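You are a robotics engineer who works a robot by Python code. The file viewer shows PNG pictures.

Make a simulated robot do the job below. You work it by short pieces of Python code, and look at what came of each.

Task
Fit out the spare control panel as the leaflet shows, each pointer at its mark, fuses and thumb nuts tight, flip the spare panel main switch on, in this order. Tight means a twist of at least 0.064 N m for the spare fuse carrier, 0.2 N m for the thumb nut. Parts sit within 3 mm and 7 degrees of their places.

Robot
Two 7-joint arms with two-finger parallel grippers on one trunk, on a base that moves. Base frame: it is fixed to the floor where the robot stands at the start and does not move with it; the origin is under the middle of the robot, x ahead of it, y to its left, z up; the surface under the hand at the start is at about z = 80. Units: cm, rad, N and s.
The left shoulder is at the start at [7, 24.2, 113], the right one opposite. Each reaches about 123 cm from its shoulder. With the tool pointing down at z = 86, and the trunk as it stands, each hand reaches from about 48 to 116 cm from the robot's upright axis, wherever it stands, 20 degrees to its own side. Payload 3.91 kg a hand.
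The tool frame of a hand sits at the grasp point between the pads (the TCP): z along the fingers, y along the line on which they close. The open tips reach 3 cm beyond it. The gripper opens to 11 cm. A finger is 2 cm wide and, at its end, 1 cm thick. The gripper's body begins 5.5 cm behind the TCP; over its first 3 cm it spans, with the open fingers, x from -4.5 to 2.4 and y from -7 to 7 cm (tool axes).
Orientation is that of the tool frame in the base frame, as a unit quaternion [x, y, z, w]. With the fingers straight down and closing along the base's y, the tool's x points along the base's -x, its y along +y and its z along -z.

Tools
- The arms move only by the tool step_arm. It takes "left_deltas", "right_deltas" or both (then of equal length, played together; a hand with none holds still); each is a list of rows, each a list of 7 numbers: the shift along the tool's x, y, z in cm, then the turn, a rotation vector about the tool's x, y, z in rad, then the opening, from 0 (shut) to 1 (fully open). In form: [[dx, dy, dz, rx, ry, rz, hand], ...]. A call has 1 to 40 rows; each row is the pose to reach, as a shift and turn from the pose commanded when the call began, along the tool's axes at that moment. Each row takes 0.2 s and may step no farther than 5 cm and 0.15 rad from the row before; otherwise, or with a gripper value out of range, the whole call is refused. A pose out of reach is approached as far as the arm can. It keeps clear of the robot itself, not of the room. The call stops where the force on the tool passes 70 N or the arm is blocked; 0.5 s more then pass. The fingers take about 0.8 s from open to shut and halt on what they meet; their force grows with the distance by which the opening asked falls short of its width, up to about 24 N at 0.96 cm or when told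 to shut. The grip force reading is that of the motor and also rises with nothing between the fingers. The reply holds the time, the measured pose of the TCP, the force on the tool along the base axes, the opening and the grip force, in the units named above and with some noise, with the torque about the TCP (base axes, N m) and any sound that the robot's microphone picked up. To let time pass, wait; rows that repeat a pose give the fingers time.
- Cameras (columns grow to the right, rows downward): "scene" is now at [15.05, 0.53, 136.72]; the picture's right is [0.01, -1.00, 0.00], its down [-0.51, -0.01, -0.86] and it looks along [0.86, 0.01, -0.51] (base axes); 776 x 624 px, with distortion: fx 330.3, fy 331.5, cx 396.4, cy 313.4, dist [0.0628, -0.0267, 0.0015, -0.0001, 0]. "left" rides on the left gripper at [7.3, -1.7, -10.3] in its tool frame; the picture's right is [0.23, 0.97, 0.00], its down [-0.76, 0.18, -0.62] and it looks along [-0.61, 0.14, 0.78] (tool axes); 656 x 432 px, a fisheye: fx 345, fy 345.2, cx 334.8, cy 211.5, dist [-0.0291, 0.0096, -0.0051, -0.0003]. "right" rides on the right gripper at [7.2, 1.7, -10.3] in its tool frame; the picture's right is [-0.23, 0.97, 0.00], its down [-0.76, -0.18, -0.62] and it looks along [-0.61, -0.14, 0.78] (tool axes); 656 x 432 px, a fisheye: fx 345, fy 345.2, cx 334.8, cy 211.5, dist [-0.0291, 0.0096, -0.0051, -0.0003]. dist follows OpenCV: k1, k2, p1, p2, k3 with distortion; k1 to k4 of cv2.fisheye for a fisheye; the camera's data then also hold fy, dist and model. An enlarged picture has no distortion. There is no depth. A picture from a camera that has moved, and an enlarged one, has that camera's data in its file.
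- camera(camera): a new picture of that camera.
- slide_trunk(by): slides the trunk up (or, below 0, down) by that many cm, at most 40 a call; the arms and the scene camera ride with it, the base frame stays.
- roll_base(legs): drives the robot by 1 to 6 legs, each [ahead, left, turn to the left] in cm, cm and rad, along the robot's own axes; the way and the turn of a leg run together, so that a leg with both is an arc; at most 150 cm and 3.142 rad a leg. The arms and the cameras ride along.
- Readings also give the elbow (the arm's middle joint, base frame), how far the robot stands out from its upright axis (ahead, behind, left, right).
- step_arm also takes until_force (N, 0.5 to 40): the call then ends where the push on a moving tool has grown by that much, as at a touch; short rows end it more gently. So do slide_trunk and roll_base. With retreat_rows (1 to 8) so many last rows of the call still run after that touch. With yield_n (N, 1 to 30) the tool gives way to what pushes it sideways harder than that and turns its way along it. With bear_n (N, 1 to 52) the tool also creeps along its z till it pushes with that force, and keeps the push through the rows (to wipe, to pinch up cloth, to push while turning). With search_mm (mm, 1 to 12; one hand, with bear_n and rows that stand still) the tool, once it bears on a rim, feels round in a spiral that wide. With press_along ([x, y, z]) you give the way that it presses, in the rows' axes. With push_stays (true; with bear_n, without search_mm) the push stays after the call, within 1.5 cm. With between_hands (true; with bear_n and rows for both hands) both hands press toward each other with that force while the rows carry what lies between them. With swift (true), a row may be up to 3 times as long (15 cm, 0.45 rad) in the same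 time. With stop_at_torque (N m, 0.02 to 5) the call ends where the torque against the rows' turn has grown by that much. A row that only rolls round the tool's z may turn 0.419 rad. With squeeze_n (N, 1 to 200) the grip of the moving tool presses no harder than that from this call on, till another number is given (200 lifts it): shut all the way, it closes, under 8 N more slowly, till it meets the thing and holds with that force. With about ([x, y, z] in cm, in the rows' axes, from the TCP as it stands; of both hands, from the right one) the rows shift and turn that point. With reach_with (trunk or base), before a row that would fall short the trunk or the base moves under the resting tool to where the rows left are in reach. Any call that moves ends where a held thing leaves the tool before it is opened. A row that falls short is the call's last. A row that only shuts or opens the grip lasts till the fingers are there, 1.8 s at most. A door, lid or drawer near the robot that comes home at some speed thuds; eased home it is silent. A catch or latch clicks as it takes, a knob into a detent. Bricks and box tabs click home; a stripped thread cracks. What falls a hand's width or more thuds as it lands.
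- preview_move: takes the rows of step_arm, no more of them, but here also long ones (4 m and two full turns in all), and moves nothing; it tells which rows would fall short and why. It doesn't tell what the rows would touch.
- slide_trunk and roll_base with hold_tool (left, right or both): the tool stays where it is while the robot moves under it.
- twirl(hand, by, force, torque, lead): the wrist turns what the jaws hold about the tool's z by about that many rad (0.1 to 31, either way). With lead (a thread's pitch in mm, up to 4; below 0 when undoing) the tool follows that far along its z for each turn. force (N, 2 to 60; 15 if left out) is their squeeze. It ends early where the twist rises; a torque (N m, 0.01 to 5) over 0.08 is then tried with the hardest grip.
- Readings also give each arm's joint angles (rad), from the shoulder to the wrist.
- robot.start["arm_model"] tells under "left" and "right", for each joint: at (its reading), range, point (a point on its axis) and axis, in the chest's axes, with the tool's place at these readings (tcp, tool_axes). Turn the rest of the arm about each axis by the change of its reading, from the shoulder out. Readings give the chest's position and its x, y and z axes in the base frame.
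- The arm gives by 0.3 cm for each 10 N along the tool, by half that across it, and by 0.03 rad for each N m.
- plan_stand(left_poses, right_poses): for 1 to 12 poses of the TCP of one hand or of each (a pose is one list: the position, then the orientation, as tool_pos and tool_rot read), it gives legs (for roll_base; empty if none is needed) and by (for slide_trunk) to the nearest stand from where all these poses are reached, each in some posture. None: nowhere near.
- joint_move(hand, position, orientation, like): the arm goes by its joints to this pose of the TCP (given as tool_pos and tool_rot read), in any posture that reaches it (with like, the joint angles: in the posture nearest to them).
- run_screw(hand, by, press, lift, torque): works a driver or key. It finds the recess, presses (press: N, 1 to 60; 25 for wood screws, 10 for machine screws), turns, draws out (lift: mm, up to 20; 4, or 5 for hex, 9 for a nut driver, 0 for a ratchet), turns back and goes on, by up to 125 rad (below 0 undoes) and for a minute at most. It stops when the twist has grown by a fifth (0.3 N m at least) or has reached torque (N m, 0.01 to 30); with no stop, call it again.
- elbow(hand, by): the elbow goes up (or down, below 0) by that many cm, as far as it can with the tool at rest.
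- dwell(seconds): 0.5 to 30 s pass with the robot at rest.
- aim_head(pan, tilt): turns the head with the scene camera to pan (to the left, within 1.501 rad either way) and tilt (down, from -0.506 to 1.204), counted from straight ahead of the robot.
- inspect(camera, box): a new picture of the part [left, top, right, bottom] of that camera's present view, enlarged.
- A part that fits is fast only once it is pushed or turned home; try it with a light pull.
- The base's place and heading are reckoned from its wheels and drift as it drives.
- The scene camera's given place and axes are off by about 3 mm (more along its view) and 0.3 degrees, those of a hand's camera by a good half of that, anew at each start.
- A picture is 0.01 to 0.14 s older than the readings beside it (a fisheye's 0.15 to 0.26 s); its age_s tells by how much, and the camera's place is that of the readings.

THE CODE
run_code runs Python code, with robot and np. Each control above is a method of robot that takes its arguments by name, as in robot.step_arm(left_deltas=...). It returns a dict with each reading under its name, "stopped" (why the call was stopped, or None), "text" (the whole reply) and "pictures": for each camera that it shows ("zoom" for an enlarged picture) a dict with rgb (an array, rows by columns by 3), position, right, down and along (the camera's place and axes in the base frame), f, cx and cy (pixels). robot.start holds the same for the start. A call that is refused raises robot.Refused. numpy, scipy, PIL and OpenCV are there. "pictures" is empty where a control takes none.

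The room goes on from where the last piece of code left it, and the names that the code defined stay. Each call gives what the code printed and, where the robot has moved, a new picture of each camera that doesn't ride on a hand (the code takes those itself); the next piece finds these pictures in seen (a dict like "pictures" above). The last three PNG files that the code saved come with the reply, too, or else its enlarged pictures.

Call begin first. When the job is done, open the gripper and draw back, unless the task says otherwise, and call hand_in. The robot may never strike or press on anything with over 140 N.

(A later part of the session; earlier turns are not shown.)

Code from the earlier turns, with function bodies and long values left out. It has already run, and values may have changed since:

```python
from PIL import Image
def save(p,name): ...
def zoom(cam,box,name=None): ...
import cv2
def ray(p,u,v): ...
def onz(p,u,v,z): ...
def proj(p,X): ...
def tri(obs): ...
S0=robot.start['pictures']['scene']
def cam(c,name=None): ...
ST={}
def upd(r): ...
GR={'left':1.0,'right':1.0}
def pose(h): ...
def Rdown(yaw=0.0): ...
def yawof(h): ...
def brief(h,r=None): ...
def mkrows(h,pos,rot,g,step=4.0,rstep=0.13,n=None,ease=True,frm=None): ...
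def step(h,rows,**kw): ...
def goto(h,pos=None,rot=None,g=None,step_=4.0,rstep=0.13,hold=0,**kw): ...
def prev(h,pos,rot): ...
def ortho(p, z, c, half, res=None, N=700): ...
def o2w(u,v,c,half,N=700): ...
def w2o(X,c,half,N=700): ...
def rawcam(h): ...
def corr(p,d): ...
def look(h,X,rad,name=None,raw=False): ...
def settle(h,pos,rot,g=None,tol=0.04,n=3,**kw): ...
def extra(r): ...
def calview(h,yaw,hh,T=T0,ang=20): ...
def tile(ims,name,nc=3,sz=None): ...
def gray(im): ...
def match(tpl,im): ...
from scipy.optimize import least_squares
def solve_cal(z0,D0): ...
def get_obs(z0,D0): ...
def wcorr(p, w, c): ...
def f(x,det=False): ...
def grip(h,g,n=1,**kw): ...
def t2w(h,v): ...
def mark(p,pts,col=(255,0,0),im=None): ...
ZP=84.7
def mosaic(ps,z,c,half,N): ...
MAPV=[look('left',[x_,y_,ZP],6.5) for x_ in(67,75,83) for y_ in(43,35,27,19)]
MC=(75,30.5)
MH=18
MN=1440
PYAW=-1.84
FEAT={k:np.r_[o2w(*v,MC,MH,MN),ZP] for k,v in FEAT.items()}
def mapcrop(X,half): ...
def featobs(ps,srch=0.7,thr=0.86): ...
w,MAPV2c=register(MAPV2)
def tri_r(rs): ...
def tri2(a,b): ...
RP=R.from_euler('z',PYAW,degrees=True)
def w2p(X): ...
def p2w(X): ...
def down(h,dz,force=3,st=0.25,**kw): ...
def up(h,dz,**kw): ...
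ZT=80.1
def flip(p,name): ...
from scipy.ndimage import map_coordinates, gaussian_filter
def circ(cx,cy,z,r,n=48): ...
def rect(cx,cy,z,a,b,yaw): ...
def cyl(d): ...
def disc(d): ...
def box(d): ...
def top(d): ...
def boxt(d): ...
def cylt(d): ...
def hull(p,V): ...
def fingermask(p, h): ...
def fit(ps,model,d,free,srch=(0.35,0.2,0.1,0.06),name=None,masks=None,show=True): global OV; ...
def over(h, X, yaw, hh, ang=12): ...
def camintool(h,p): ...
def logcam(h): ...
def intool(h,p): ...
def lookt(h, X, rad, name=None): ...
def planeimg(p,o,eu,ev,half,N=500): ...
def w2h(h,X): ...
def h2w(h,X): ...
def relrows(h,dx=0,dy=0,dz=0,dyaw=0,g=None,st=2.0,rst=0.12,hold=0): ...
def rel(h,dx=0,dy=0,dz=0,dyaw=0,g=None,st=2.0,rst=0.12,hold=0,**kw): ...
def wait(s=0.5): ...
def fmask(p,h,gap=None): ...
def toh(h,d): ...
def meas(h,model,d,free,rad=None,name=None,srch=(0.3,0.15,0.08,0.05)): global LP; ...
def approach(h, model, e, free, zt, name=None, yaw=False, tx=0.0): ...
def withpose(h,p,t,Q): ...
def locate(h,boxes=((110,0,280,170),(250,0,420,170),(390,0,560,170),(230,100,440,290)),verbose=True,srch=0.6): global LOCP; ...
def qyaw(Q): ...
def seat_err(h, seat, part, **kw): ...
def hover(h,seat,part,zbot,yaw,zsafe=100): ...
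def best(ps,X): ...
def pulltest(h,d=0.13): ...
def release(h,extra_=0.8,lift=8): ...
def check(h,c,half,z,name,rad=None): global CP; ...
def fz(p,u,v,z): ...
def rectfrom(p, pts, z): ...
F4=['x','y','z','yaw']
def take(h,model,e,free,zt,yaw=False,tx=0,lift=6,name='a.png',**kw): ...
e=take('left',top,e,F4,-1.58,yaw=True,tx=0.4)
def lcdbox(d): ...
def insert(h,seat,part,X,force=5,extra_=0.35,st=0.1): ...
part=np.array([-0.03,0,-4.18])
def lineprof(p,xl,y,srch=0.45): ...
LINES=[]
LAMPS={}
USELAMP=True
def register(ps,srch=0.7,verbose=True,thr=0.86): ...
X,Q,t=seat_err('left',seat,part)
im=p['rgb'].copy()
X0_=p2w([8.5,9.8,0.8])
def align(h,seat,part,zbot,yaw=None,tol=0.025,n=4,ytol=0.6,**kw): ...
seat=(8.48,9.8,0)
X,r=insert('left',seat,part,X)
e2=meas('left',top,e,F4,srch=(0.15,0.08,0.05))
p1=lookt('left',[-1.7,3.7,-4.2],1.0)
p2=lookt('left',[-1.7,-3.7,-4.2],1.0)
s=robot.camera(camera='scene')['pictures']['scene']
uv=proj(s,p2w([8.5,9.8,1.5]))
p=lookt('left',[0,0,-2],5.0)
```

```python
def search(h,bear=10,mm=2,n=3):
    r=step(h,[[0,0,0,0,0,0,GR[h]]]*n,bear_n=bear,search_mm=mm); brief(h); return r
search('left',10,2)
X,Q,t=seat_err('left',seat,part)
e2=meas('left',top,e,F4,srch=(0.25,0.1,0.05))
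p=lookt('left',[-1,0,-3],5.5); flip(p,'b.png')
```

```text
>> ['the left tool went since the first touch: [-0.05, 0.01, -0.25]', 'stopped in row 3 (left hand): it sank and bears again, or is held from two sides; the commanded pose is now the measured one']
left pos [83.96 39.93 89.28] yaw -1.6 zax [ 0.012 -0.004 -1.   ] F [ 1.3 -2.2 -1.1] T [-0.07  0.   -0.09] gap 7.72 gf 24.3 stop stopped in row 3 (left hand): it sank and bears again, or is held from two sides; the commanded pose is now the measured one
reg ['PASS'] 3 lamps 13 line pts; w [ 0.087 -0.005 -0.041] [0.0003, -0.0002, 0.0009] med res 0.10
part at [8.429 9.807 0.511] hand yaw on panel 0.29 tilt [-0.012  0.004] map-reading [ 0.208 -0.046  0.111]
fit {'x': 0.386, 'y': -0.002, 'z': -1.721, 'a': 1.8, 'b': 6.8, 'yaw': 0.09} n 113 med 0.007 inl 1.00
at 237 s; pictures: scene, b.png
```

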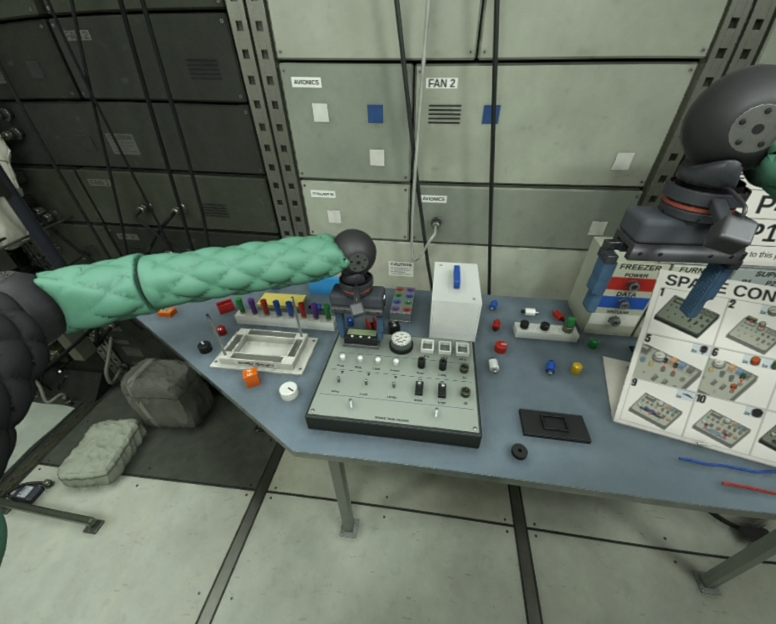

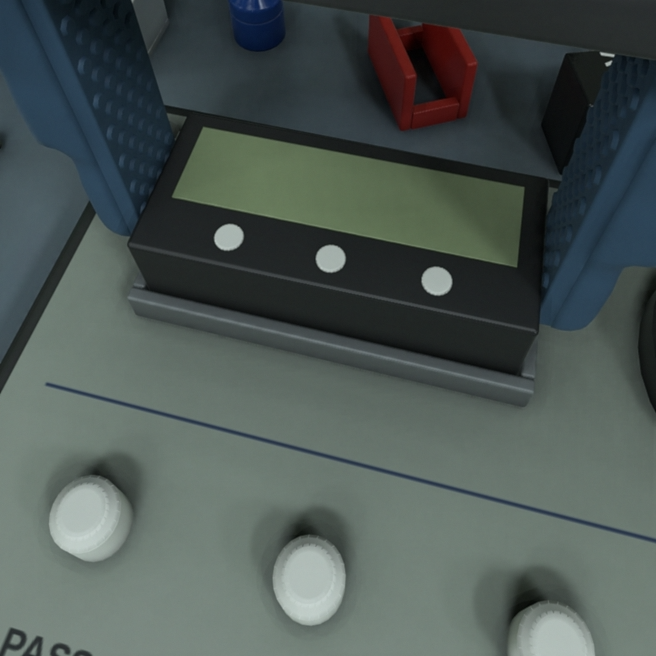

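```python
r=rel('left',dz=-1.0,st=0.1,until_force=14); brief('left')
X,Q,t=seat_err('left',seat,part)
e2=meas('left',top,e,F4,srch=(0.25,0.1,0.05))
p=lookt('left',[-1,0,-3],5.5); flip(p,'b.png')
```

```text
>> ['heard: snap', "stopped in row 8 (left hand): the force on the tool changed by as much as was asked; the commanded pose now lies on the row's line, as far along as the tool got"]
left pos [84.07 39.95 89.07] yaw -1.5 zax [ 0.006 -0.004 -1.   ] F [ 1.2 -0.9 -6.1] T [ 0.02 -0.02  0.  ] gap 7.72 gf 24.2 stop stopped in row 8 (left hand): the force on the tool changed by as much as was asked; the commanded pose now lies on the row's line, as far along as the tool got
reg ['PASS'] 3 lamps 13 line pts; w [ 0.013 -0.016 -0.12 ] [0.0004, -0.0001, -0.0007] med res 0.10
part at [8.439 9.806 0.221] hand yaw on panel 0.31 tilt [-0.006  0.004] map-reading [ 0.135 -0.068  0.031]
fit {'x': 0.384, 'y': -0.001, 'z': -1.719, 'a': 1.8, 'b': 6.8, 'yaw': 0.092} n 113 med 0.007 inl 1.00
at 239 s; pictures: scene, b.png
```

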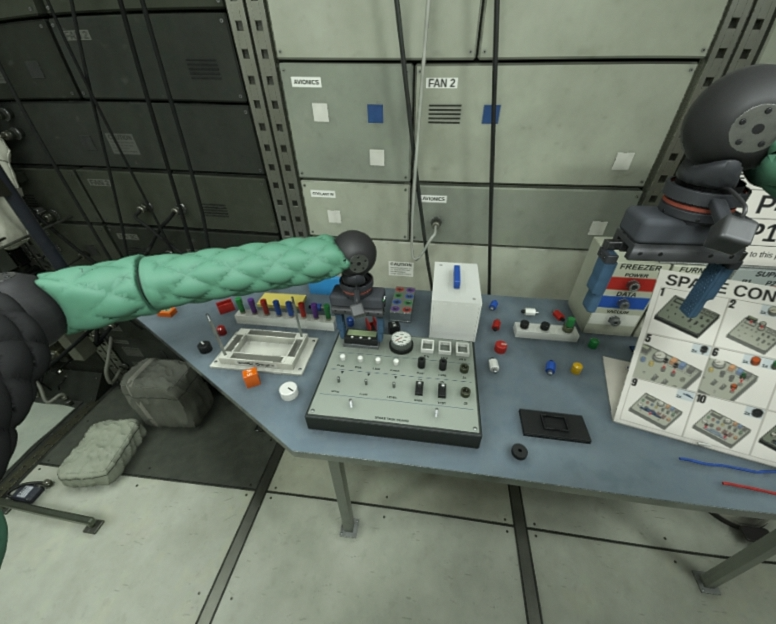

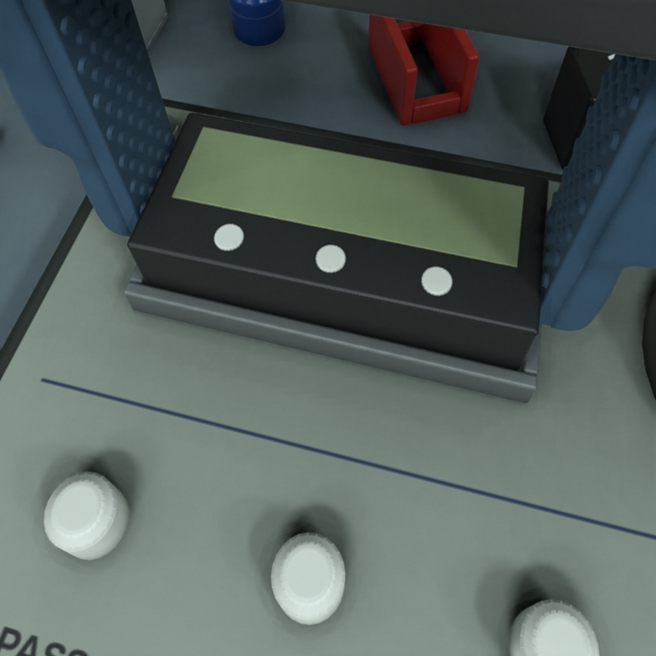

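```python
for i in range(3):
    r=rel('left',dz=-0.18,st=0.1); wait(); print(ST['left_mean force'])
    X,Q,t=seat_err('left',seat,part,verbose=False)
    if ST['left_mean force'][2]>8: break
e2=meas('left',top,e,F4,srch=(0.25,0.1,0.05))
```

```text
[0.92, -1.67, -1.93]
part at [8.439 9.803 0.216] hand yaw on panel 0.31 tilt [-0.006  0.004] map-reading [ 0.144 -0.08   0.026]
[0.18, -1.14, 3.07]
part at [8.44  9.807 0.218] hand yaw on panel 0.31 tilt [-0.008  0.004] map-reading [ 0.137 -0.076  0.028]
[-0.67, -0.31, 7.98]
part at [8.44  9.806 0.217] hand yaw on panel 0.31 tilt [-0.008  0.004] map-reading [ 0.137 -0.068  0.027]
fit {'x': 0.384, 'y': -0.0, 'z': -1.719, 'a': 1.8, 'b': 6.8, 'yaw': 0.089} n 113 med 0.007 inl 1.00
at 243 s; pictures: scene, 509_zoom.png, 510_zoom.png, 511_zoom.png
```

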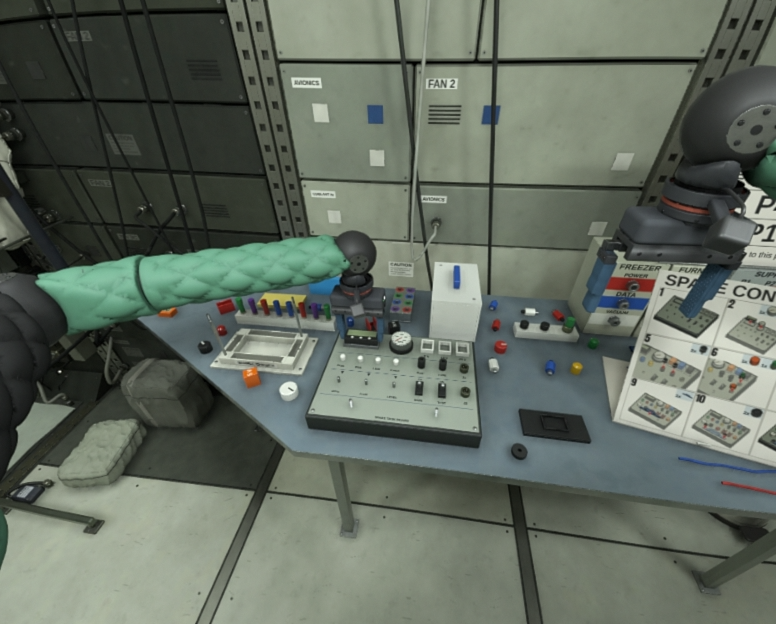

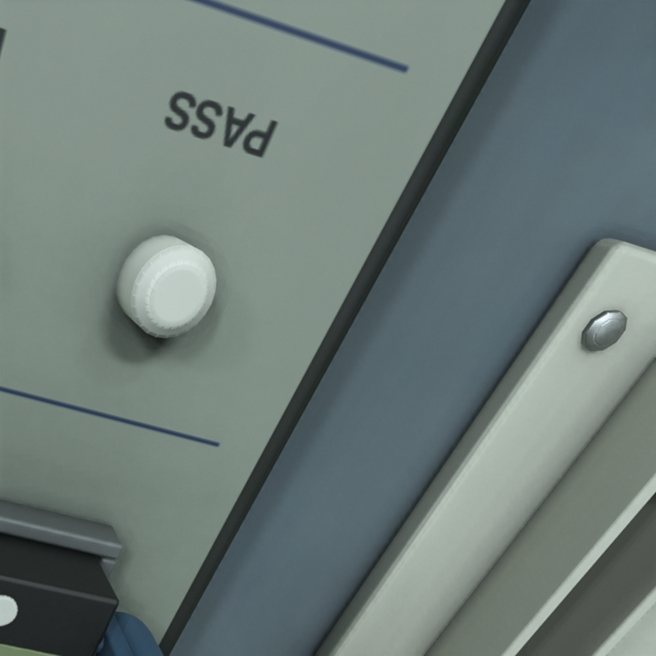

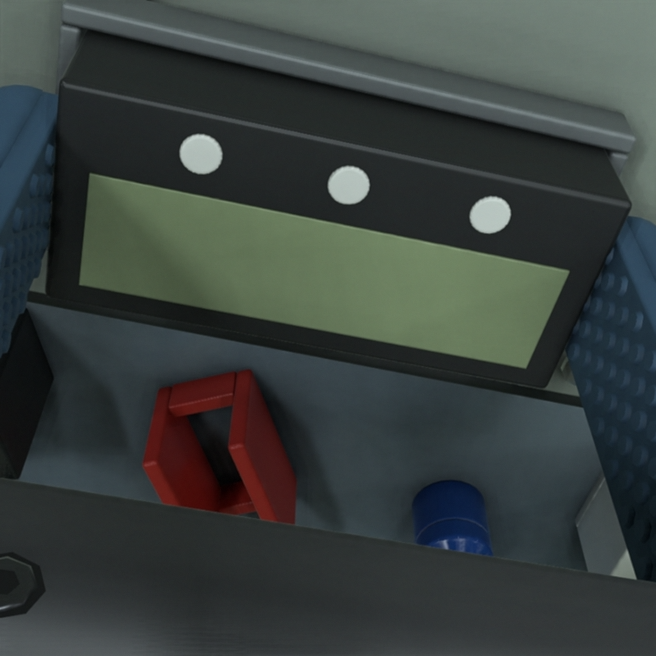

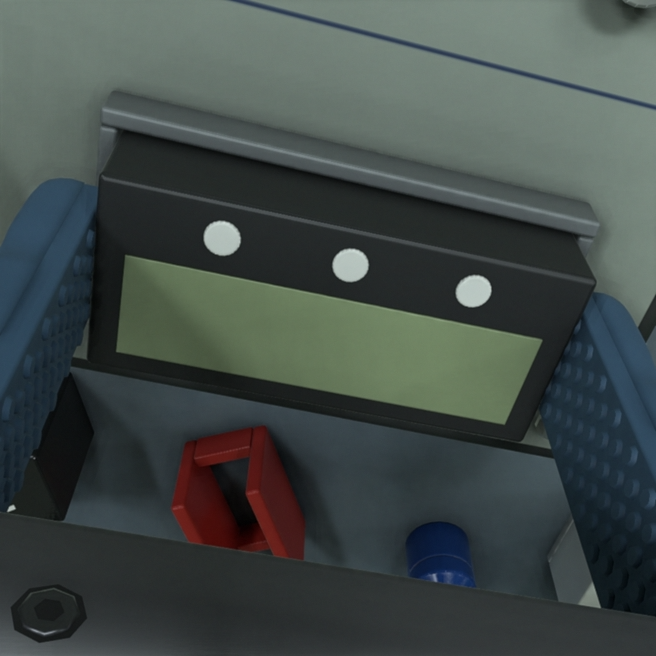

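```python
for i in range(3):
    r=rel('left',dz=-0.17,st=0.1); wait(); print(ST['left_mean force'])
    X,Q,t=seat_err('left',seat,part,verbose=False)
    e2=meas('left',top,e,F4,srch=(0.25,0.1,0.05))
    if ST['left_mean force'][2]>19: break
f=ST['left_mean force'][2]; rel('left',dz=f*0.036,st=0.2); wait(); print(ST['left_mean force'])
X,Q,t=seat_err('left',seat,part,verbose=False); e2=meas('left',top,e,F4,srch=(0.25,0.1,0.05),name='a.png')
```

```text
[-1.25, -0.48, 9.51]
part at [8.442 9.805 0.174] hand yaw on panel 0.31 tilt [-0.008  0.004] map-reading [ 0.138 -0.069  0.024]
fit {'x': 0.386, 'y': -0.001, 'z': -1.722, 'a': 1.8, 'b': 6.8, 'yaw': 0.087} n 113 med 0.007 inl 1.00
[-0.93, -0.23, 12.56]
part at [8.443 9.807 0.072] hand yaw on panel 0.34 tilt [-0.006 -0.002] map-reading [0.048 0.018 0.092]
fit {'x': 0.384, 'y': -0.001, 'z': -1.719, 'a': 1.8, 'b': 6.8, 'yaw': 0.089} n 113 med 0.007 inl 1.00
[-1.57, -0.43, 14.76]
part at [8.443 9.801 0.06 ] hand yaw on panel 0.31 tilt [-0.004 -0.   ] map-reading [0.056 0.03  0.1  ]
fit {'x': 0.385, 'y': -0.001, 'z': -1.72, 'a': 1.8, 'b': 6.8, 'yaw': 0.094} n 113 med 0.007 inl 1.00
[0.3, -1.57, 3.47]
part at [8.442 9.804 0.066] hand yaw on panel 0.31 tilt [-0.004 -0.   ] map-reading [0.045 0.032 0.106]
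fit {'x': 0.386, 'y': -0.002, 'z': -1.721, 'a': 1.8, 'b': 6.8, 'yaw': 0.094} n 113 med 0.007 inl 1.00
at 247 s; pictures: scene, a.png
```

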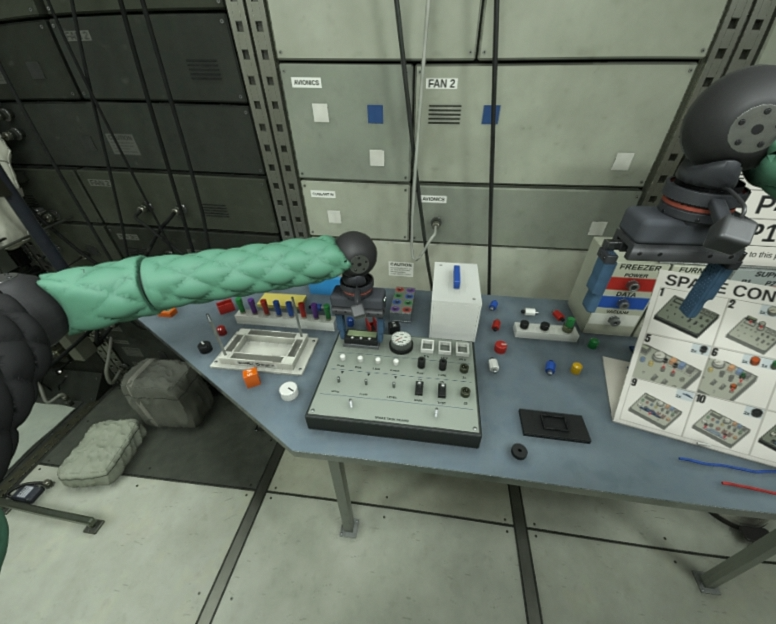

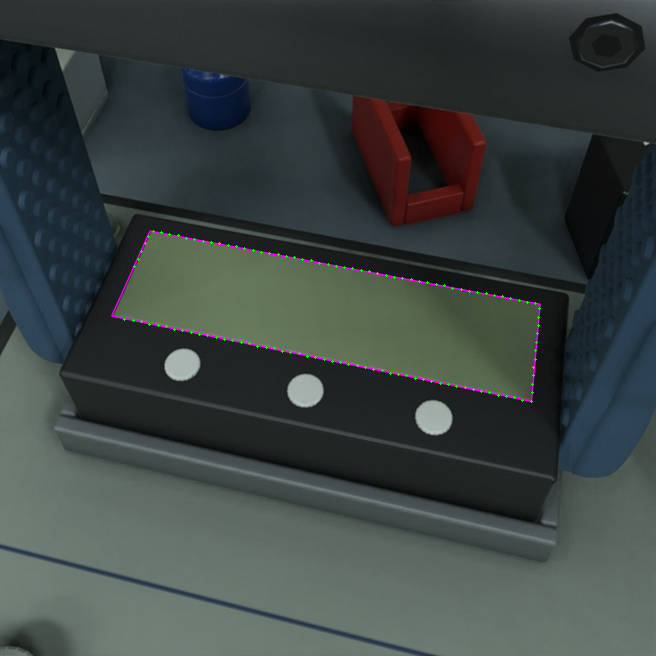

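```python
def presshome(h,seat,part,F=17,n=14,st=0.16):
    for i in range(n):
        r=rel(h,dz=-st,st=0.1); wait(); f=ST[h+'_mean force']
        t,Q=locate(h,verbose=False); X=w2p(t+Q.apply(part)); print('  F',f,'part',X)
        if f[2]>F or r['stopped'] or np.hypot(f[0],f[1])>15: break
    rel(h,dz=max(f[2],0)*0.036,st=0.2); wait(); print('  unloaded',ST[h+'_mean force'])
    return X
rel('left',dz=0.1); release('left',0.8,lift=12)
goto('left',[80,40,102],Rdown(0),g=1.0); wait()
check('left',(8.5,9.8),5,2.45,'a.png')
over('left',[92.5,33.7,83],10,17,ang=15); brief('left')
K1=look('left',[92.5,33.7,82],4); flip(K1,'b.png'); cam('left','c.png')
```

```text
left pos [92.39 33.37 99.97] yaw 10.1 zax [-0.     0.002 -1.   ] F [-0.4 -0.3 -0.1] T [ 0.02  0.02 -0.01] gap 10.98 gf 0.1 stop None
at 256 s; pictures: scene, a.png, b.png, c.png
```

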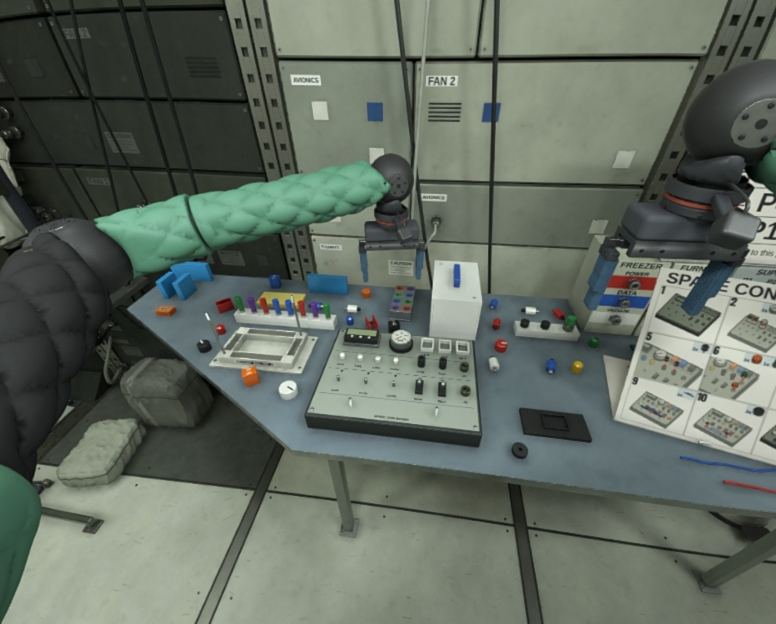

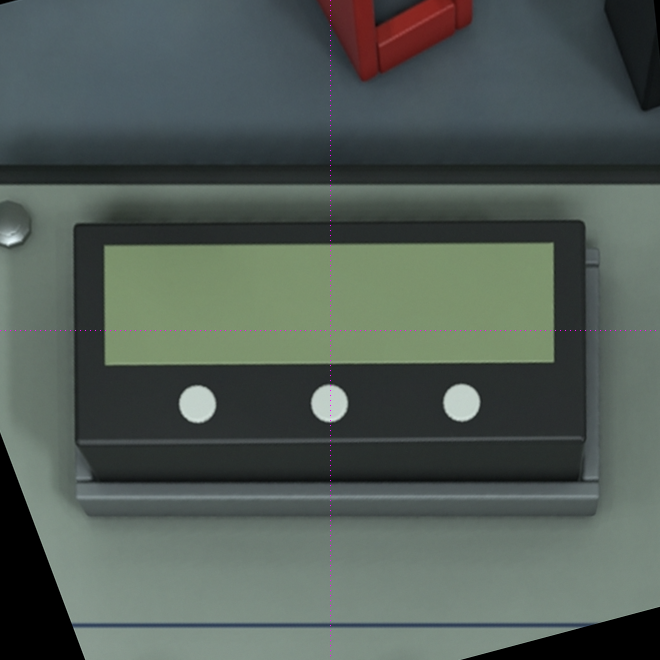

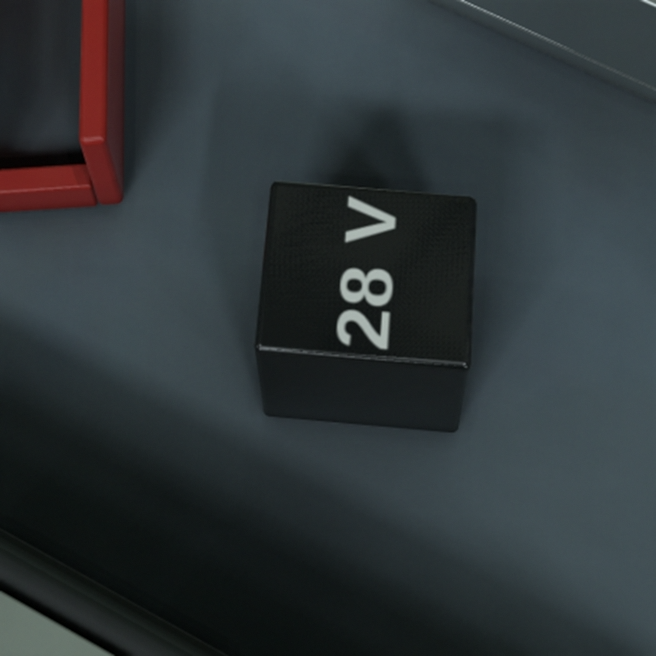

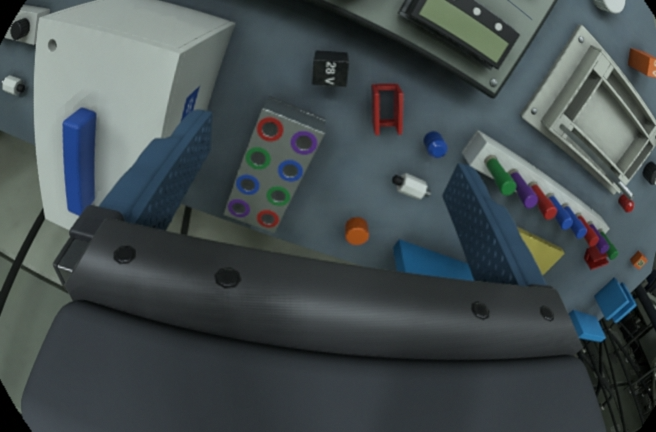

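```python
d=rectfrom(K1,[(272,182),(477,198),(469,366),(256,346)],83.3); d.update(z=ZT,h=3.2); print(d)
dk=fit(K1,boxt,d,['x','y','a','b','yaw','h'],srch=(0.2,0.1,0.05),name='a.png')
ims=[]
for y_ in(-5.6,-9.6,-13.6):
    X0_=p2w([8.5,y_,1.1])
    dr=fit([best(MAPV2c,X0_)],top,dict(x=X0_[0],y=X0_[1],z=X0_[2],a=3.5,b=2.9,yaw=PYAW),['x','y','a','b'],srch=(0.1,0.05)); print(w2p([dr['x'],dr['y'],dr['z']])); ims+=OV
    dr=fit([best(MAPV2c,X0_)],top,dict(x=X0_[0],y=X0_[1],z=X0_[2],a=2.9,b=2.3,yaw=PYAW),['x','y','a','b'],srch=(0.1,0.05)); print(w2p([dr['x'],dr['y'],dr['z']]))
tile(ims,'b.png',nc=3,sz=450)
```

```text
{'x': np.float64(92.7540733891922), 'y': np.float64(33.20487254828493), 'z': 80.1, 'a': np.float64(2.117305384788772), 'b': np.float64(2.7855333658533152), 'yaw': np.float64(18.506598903470223), 'h': 3.2}
fit {'x': 92.601, 'y': 33.158, 'z': 80.1, 'a': 2.045, 'b': 2.74, 'yaw': 18.796, 'h': 3.83} n 240 med 0.003 inl 0.97
fit {'x': 83.767, 'y': 24.461, 'z': np.float64(85.8), 'a': 3.428, 'b': 2.845, 'yaw': -1.84} n 120 med 0.004 inl 1.00
[ 8.501 -5.606  1.1  ]
fit {'x': 83.764, 'y': 24.459, 'z': np.float64(85.8), 'a': 2.9, 'b': 2.282, 'yaw': -1.84} n 120 med 0.001 inl 1.00
[ 8.499 -5.608  1.1  ]
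fit {'x': 83.638, 'y': 20.468, 'z': np.float64(85.8), 'a': 3.42, 'b': 2.845, 'yaw': -1.84} n 120 med 0.004 inl 1.00
[ 8.501 -9.601  1.1  ]
fit {'x': 83.638, 'y': 20.466, 'z': np.float64(85.8), 'a': 2.904, 'b': 2.285, 'yaw': -1.84} n 120 med 0.001 inl 1.00
[ 8.501 -9.604  1.1  ]
fit {'x': 83.512, 'y': 16.467, 'z': np.float64(85.8), 'a': 3.424, 'b': 2.839, 'yaw': -1.84} n 120 med 0.004 inl 1.00
[  8.503 -13.604   1.1  ]
fit {'x': 83.51, 'y': 16.464, 'z': np.float64(85.8), 'a': 2.907, 'b': 2.288, 'yaw': -1.84} n 120 med 0.000 inl 1.00
[  8.501 -13.607   1.1  ]
at 256 s; pictures: a.png, b.png
```

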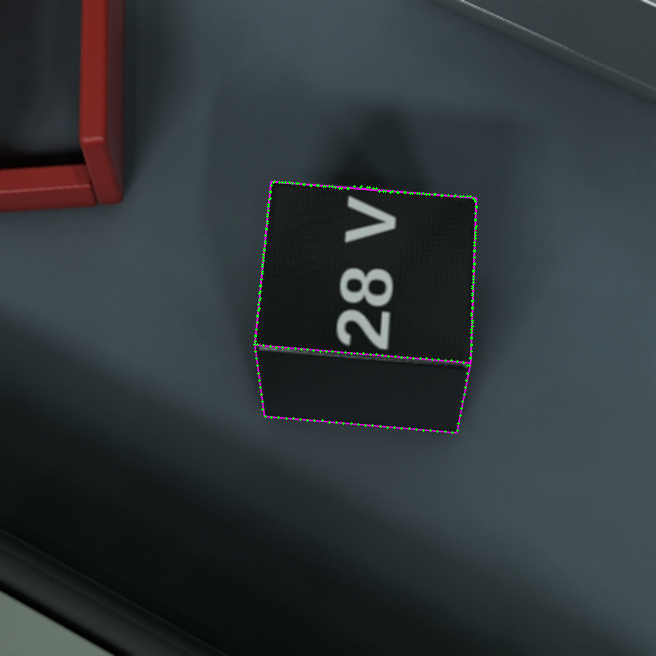

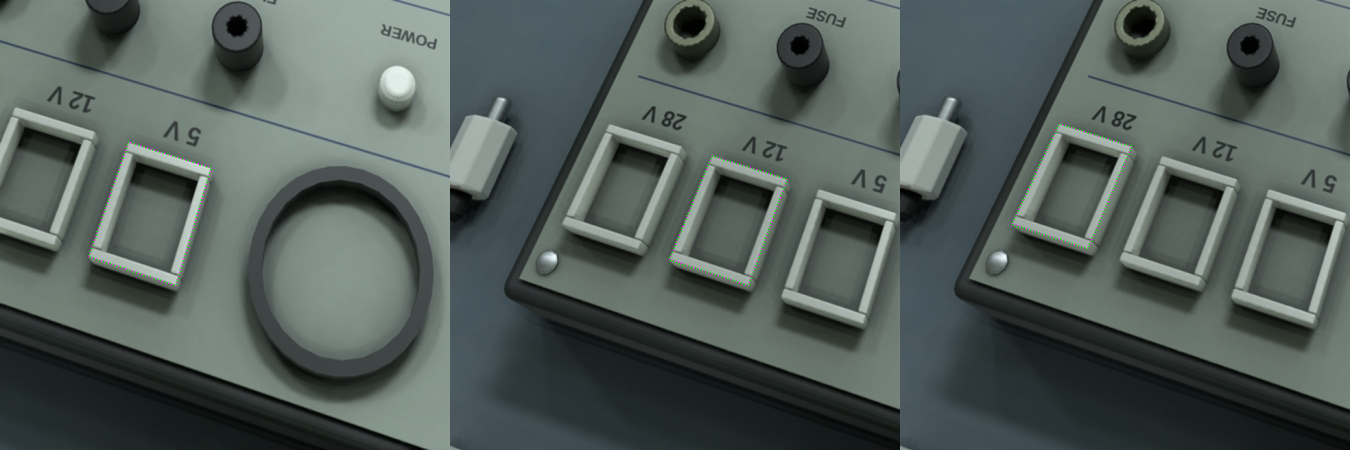

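```python
goto('left',[dk['x'],dk['y'],96],Rdown(dk['yaw']),g=3.9/11); goto('left',[dk['x'],dk['y'],88.5],Rdown(dk['yaw'])); wait(); brief('left')
e=meas('left',boxt,dict(toh('left',dk),h=3.7),['x','y','yaw','a','b','h'],name='a.png',rad=3); print(toh('left',dk))
e_=fit(LP,box,dict(e,a=2.14),['x','y','yaw','b','h'],srch=(0.1,0.05),masks=[fmask(LP,'left')])
Image.fromarray(np.clip(LP['rgb'][::-1,::-1]*2.0,0,255).astype(np.uint8)).save('b.png')
```

```text
left pos [92.87 33.11 88.46] yaw 19.1 zax [ 0.004  0.001 -1.   ] F [0.2 0.3 0.6] T [0.01 0.04 0.  ] gap 3.9 gf 0.0 stop None
fit {'x': -0.086, 'y': 0.138, 'z': np.float64(-8.359), 'a': 2.127, 'b': 2.773, 'yaw': -0.212, 'h': 3.596} n 239 med 0.003 inl 0.97
{'x': np.float64(-0.27164644462269366), 'y': np.float64(0.1389990820396102), 'z': np.float64(-8.358902934571447), 'a': 2.045151601433181, 'b': 2.740263628634146, 'yaw': np.float64(-0.3171593422301555), 'h': 3.829863367353921}
fit {'x': -0.08, 'y': 0.156, 'z': np.float64(-8.359), 'a': 2.14, 'b': 2.74, 'yaw': -0.308, 'h': 3.575} n 115 med 0.003 inl 0.94
at 258 s; pictures: scene, a.png, b.png
```

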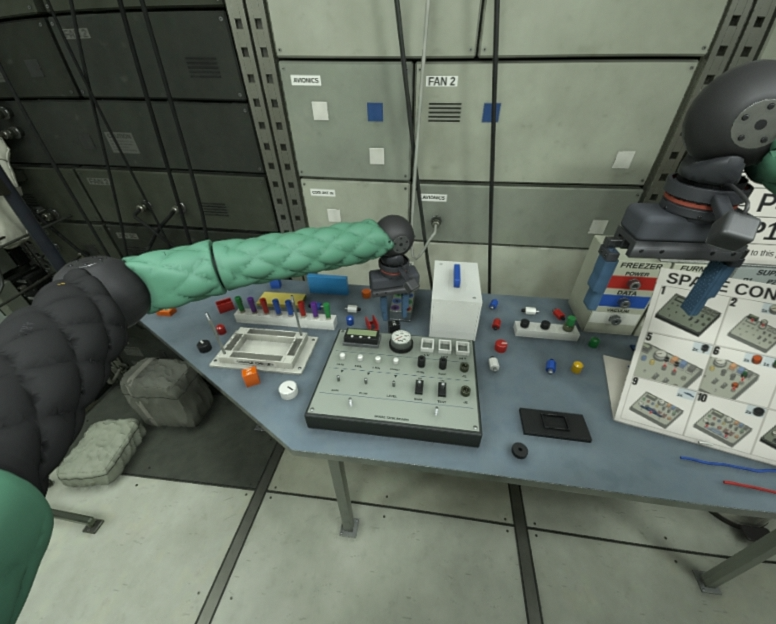

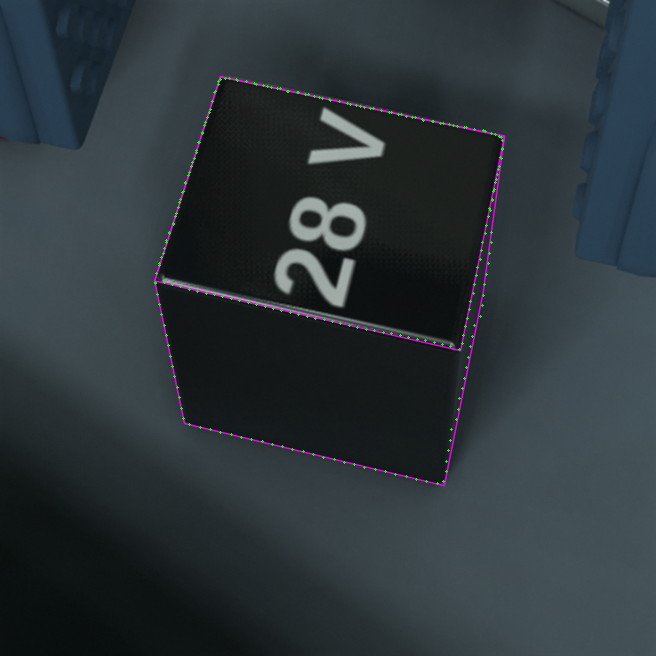

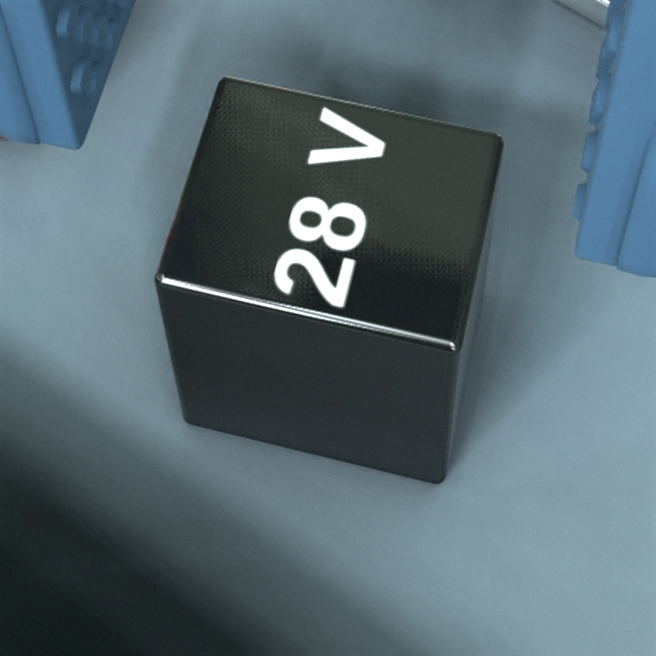

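```python
def take(h,model,e,free,zt,yaw=False,tx=0,lift=6,name='a.png',**kw):
    e=approach(h,model,e,free,zt,yaw=yaw,tx=tx); brief(h)
    if not e: return None
    grip(h,0.0,**kw); wait(); brief(h)
    fr=[k for k in free if k!='z']
    e=dict(e,y=0)
    if yaw: e['yaw']=0
    e=meas(h,model,e,fr,srch=(0.15,0.08,0.05))
    rel(h,dz=1.0,st=0.5); rel(h,dz=lift-1); wait(); brief(h)
    meas(h,model,e,free,srch=(0.15,0.08,0.05))
    return meas(h,model,e,fr,name=name,srch=(0.15,0.08,0.05))
e.update(a=2.13,b=2.77,h=3.6)
e=take('left',boxt,e,F4,-4.55,yaw=True,lift=8)
```

```text
fit {'x': 0.076, 'y': -0.026, 'z': -4.625, 'a': 2.13, 'b': 2.77, 'yaw': -0.077, 'h': 3.6} n 237 med 0.005 inl 0.96
fit {'x': -0.014, 'y': -0.017, 'z': -4.648, 'a': 2.13, 'b': 2.77, 'yaw': -0.131, 'h': 3.6} n 237 med 0.005 inl 0.97
left pos [92.63 33.29 84.65] yaw 19.2 zax [ 0.005 -0.003 -1.   ] F [ 0.  -0.1 -0.4] T [-0.02  0.    0.02] gap 3.9 gf 0.1 stop None
left pos [92.63 33.31 84.6 ] yaw 19.2 zax [ 0.004 -0.001 -1.   ] F [0.3 0.5 0.1] T [-0.05  0.01 -0.02] gap 2.71 gf 24.0 stop None
fit {'x': 0.049, 'y': 0.031, 'z': -4.648, 'a': 2.13, 'b': 2.77, 'yaw': 0.318, 'h': 3.6} n 122 med 0.008 inl 1.00
left pos [92.77 33.15 92.67] yaw 19.0 zax [ 0.004  0.003 -1.   ] F [-0.4  1.1 -0.9] T [-0.02 -0.02 -0.01] gap 2.71 gf 24.1 stop None
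fit {'x': 0.003, 'y': 0.005, 'z': -4.569, 'a': 2.13, 'b': 2.77, 'yaw': 0.194, 'h': 3.6} n 121 med 0.004 inl 1.00
fit {'x': 0.054, 'y': 0.021, 'z': -4.648, 'a': 2.13, 'b': 2.77, 'yaw': 0.218, 'h': 3.6} n 121 med 0.009 inl 0.98
at 266 s; pictures: scene, a.png
```

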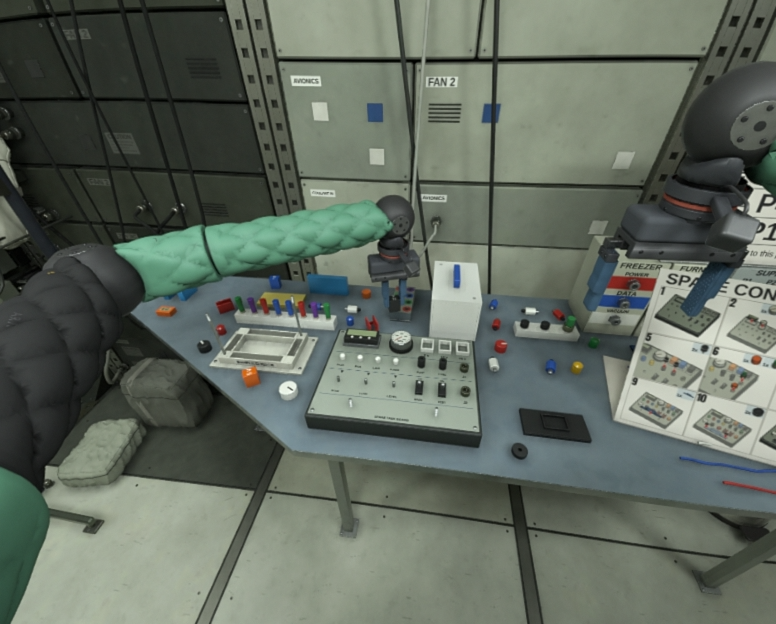

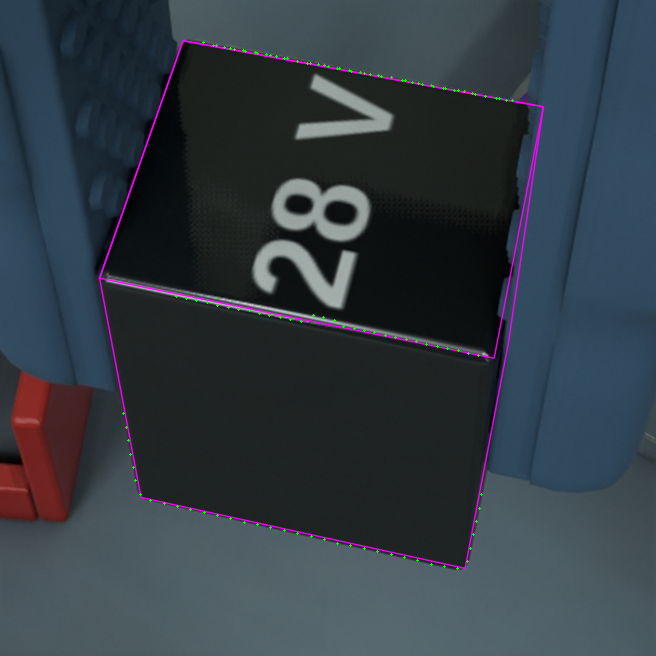

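```python
b0=onz(S0,361,346,80.1); o,dv=ray(S0,361,304); print(b0,o+dv*(b0[0]-o[0])/dv[0])
part=np.array([0.02,0,-4.58]); seat=(8.5,-13.605,0); USELAMP=False
goto('left',[84,30,102],Rdown(-30))
hover('left',seat,part,3.5,-90.1,zsafe=102); print(ST['left_elbow'])
X=align('left',seat,part,1.7,-90.1,ytol=0.25)
cam('left','a.png'); p=lookt('left',[-1,0,-4.5],4); flip(p,'b.png')
```

```text
[91.654 11.563 80.1  ] [91.654 10.858 93.852]
left pos [83.47 16.68 92.56] yaw -91.6 zax [ 0.  0. -1.] F [-0.1  0.3 -1.5] T [-0.01  0.    0.01] gap 2.71 gf 23.3 stop None
[70.48, 65.43, 109.62]
reg ['12V', '28V', 'FUSE2', 'J1', 'J2', 'ON2'] 0 lamps 13 line pts; w [-0.01   0.002 -0.107] [0.0001, -0.0015, -0.0009] med res 0.15
part at [  8.582 -13.457   3.325] hand yaw on panel -89.83 tilt [-0.002 -0.   ] map-reading [ 0.119 -0.049  0.045]
part at [  8.547 -13.63    1.73 ] hand yaw on panel -90.30 tilt [-0.002 -0.   ] map-reading [-0.004 -0.012  0.12 ]
part at [  8.545 -13.631   1.733] hand yaw on panel -90.30 tilt [-0.002 -0.   ] map-reading [ 0.003 -0.012  0.123]
part at [  8.421 -13.541   1.744] hand yaw on panel -89.81 tilt [-0.001  0.   ] map-reading [ 0.049 -0.036  0.124]
part at [  8.527 -13.625   1.757] hand yaw on panel -89.80 tilt [-0.001  0.   ] map-reading [ 0.021 -0.024 -0.003]
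at 277 s; pictures: scene, a.png, b.png
```

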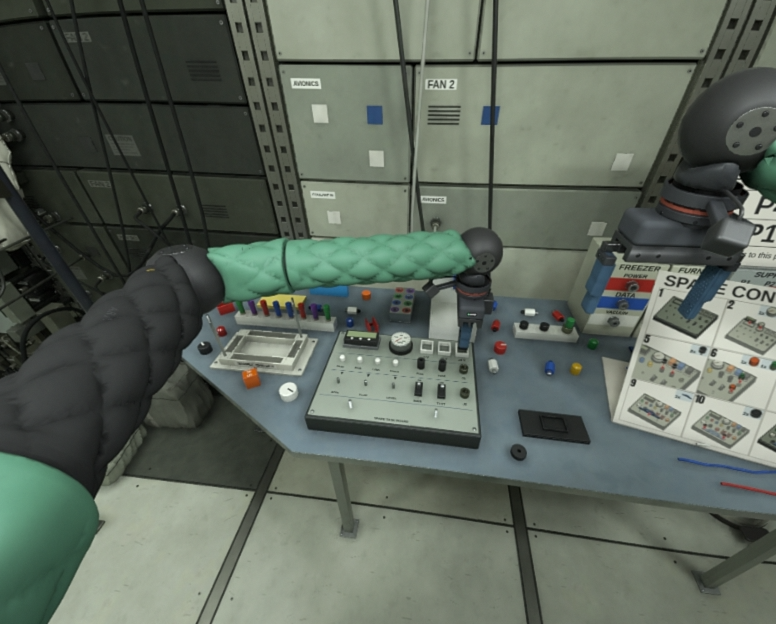

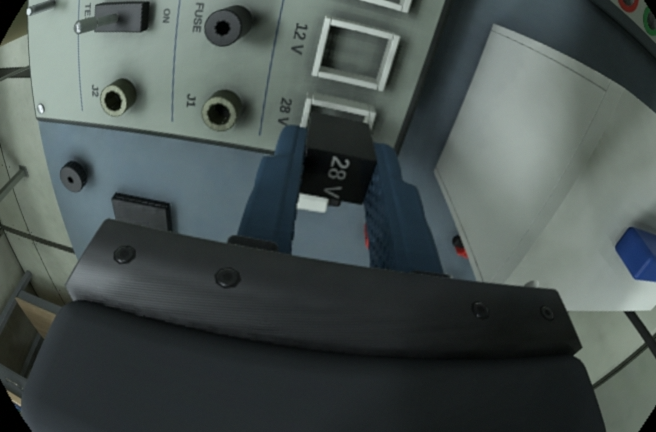

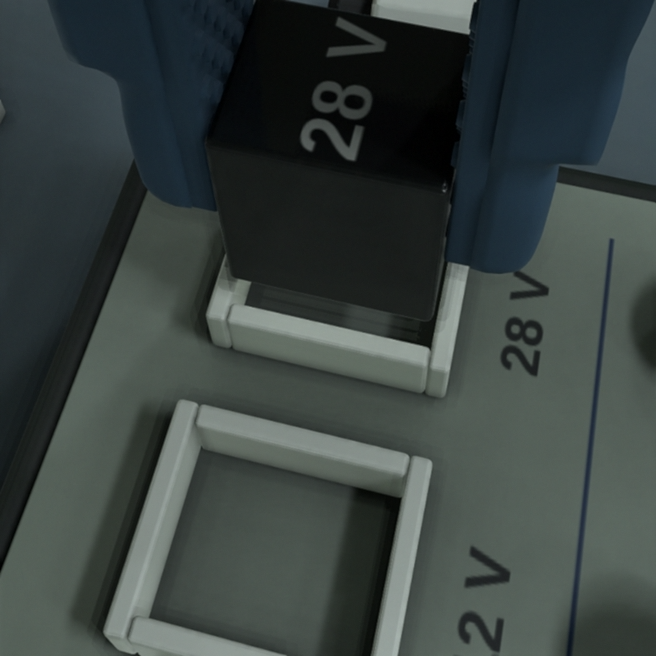

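```python
def seatit(h,seat,part,X,rim,F=17):
    X,r=insert(h,seat,part,X,force=6)
    if X[2]>rim-0.15:
        print('on the rim'); search(h,10,2); X,Q,t=seat_err(h,seat,part,verbose=False)
        if X[2]>rim-0.15: print('still on the rim'); return None
    return presshome(h,seat,part,F=F)
X=seatit('left',seat,part,X,1.1)
e2=meas('left',boxt,e,F4,srch=(0.2,0.1,0.05))
p=lookt('left',[-1,0,-3.5],4); flip(p,'b.png')
```

```text
>> ["stopped in row 15 (left hand): the force on the tool changed by as much as was asked; the commanded pose now lies on the row's line, as far along as the tool got"]
left pos [83.34 16.37 89.84] yaw -91.8 zax [ 0.001 -0.001 -1.   ] F [ 0.3  0.4 -3.6] T [-0.03 -0.05  0.  ] gap 2.71 gf 24.3 stop stopped in row 15 (left hand): the force on the tool changed by as much as was asked; the commanded pose now lies on the row's line, as far along as the tool got
part at [  8.517 -13.655   0.572] hand yaw on panel -89.80 tilt [-0.001  0.   ] map-reading [0.178 0.067 0.012]
  F [0.25, 0.07, 1.83] part [  8.517 -13.659   0.554]
  F [0.14, -0.19, 5.03] part [  8.517 -13.658   0.559]
  F [0.06, 0.33, 6.96] part [  8.518 -13.658   0.543]
  F [-0.31, 0.67, 8.83] part [  8.518 -13.658   0.49 ]
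  F [-0.55, 1.14, 12.03] part [  8.519 -13.657   0.403]
  F [-0.24, -0.67, 14.61] part [  8.518 -13.659   0.346]
  >> ['heard: snap']
  F [-1.15, 1.03, 10.92] part [  8.52  -13.658   0.069]
  F [-0.73, 0.71, 11.41] part [  8.52  -13.658  -0.051]
  F [-1.18, 2.05, 15.6] part [  8.52  -13.659  -0.068]
  F [-1.31, 2.44, 18.1] part [  8.521 -13.658  -0.069]
  unloaded [-0.65, 0.24, 3.84]
fit {'x': 0.028, 'y': 0.031, 'z': -4.543, 'a': 2.13, 'b': 2.77, 'yaw': 3.012, 'h': 3.6} n 111 med 0.009 inl 0.86
at 293 s; pictures: scene, b.png
```

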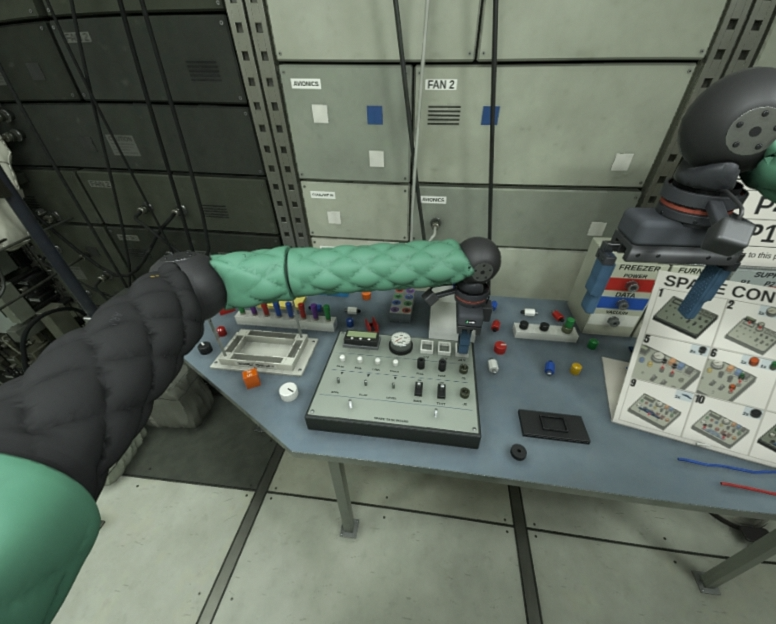

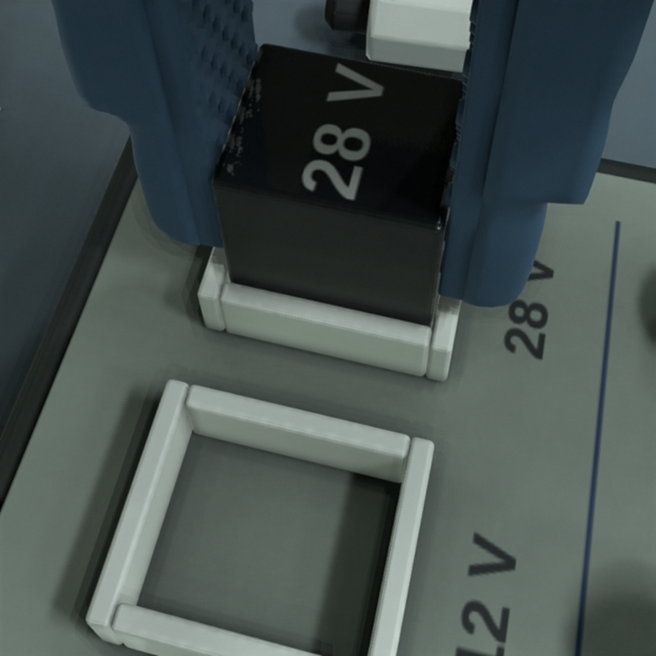

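```python
def presshome(h,seat,part,F=16,Fmax=30,n=22,st=0.16,zok=0.12):
    snap=False; zl=9
    for i in range(n):
        r=rel(h,dz=-st,st=0.1); snap|='heard' in r['text']; r2=wait(); snap|='heard' in r2['text']; f=ST[h+'_mean force']
        if extra(r2): print('  >>',extra(r2))
        t,Q=locate(h,verbose=False); X=w2p(t+Q.apply(part)); print('  F',f,'part',X)
        if (f[2]>F and X[2]<seat[2]+zok and zl-X[2]<0.03) or f[2]>Fmax or r['stopped'] or np.hypot(f[0],f[1])>15 or X[2]<seat[2]-0.35: break
        zl=X[2]
    rel(h,dz=max(f[2],0)*0.042,st=0.2); wait(); print('  unloaded',ST[h+'_mean force'])
    return X
release('left',0.8,lift=12)
goto('left',[84,35,103],Rdown(-45),g=1.0); goto('left',[100,65,103],Rdown(-20))
over('left',[110.7,72.3,83.7],-20,13,ang=20); brief('left')
K2=look('left',[110.7,72.3,82],4); flip(K2,'b.png'); cam('left','c.png')
```

```text
left pos [109.65  72.66  96.76] yaw -20.1 zax [-0.    -0.002 -1.   ] F [0.8 0.4 0.3] T [ 0.04 -0.01  0.02] gap 10.96 gf 0.0 stop None
at 305 s; pictures: scene, b.png, c.png
```

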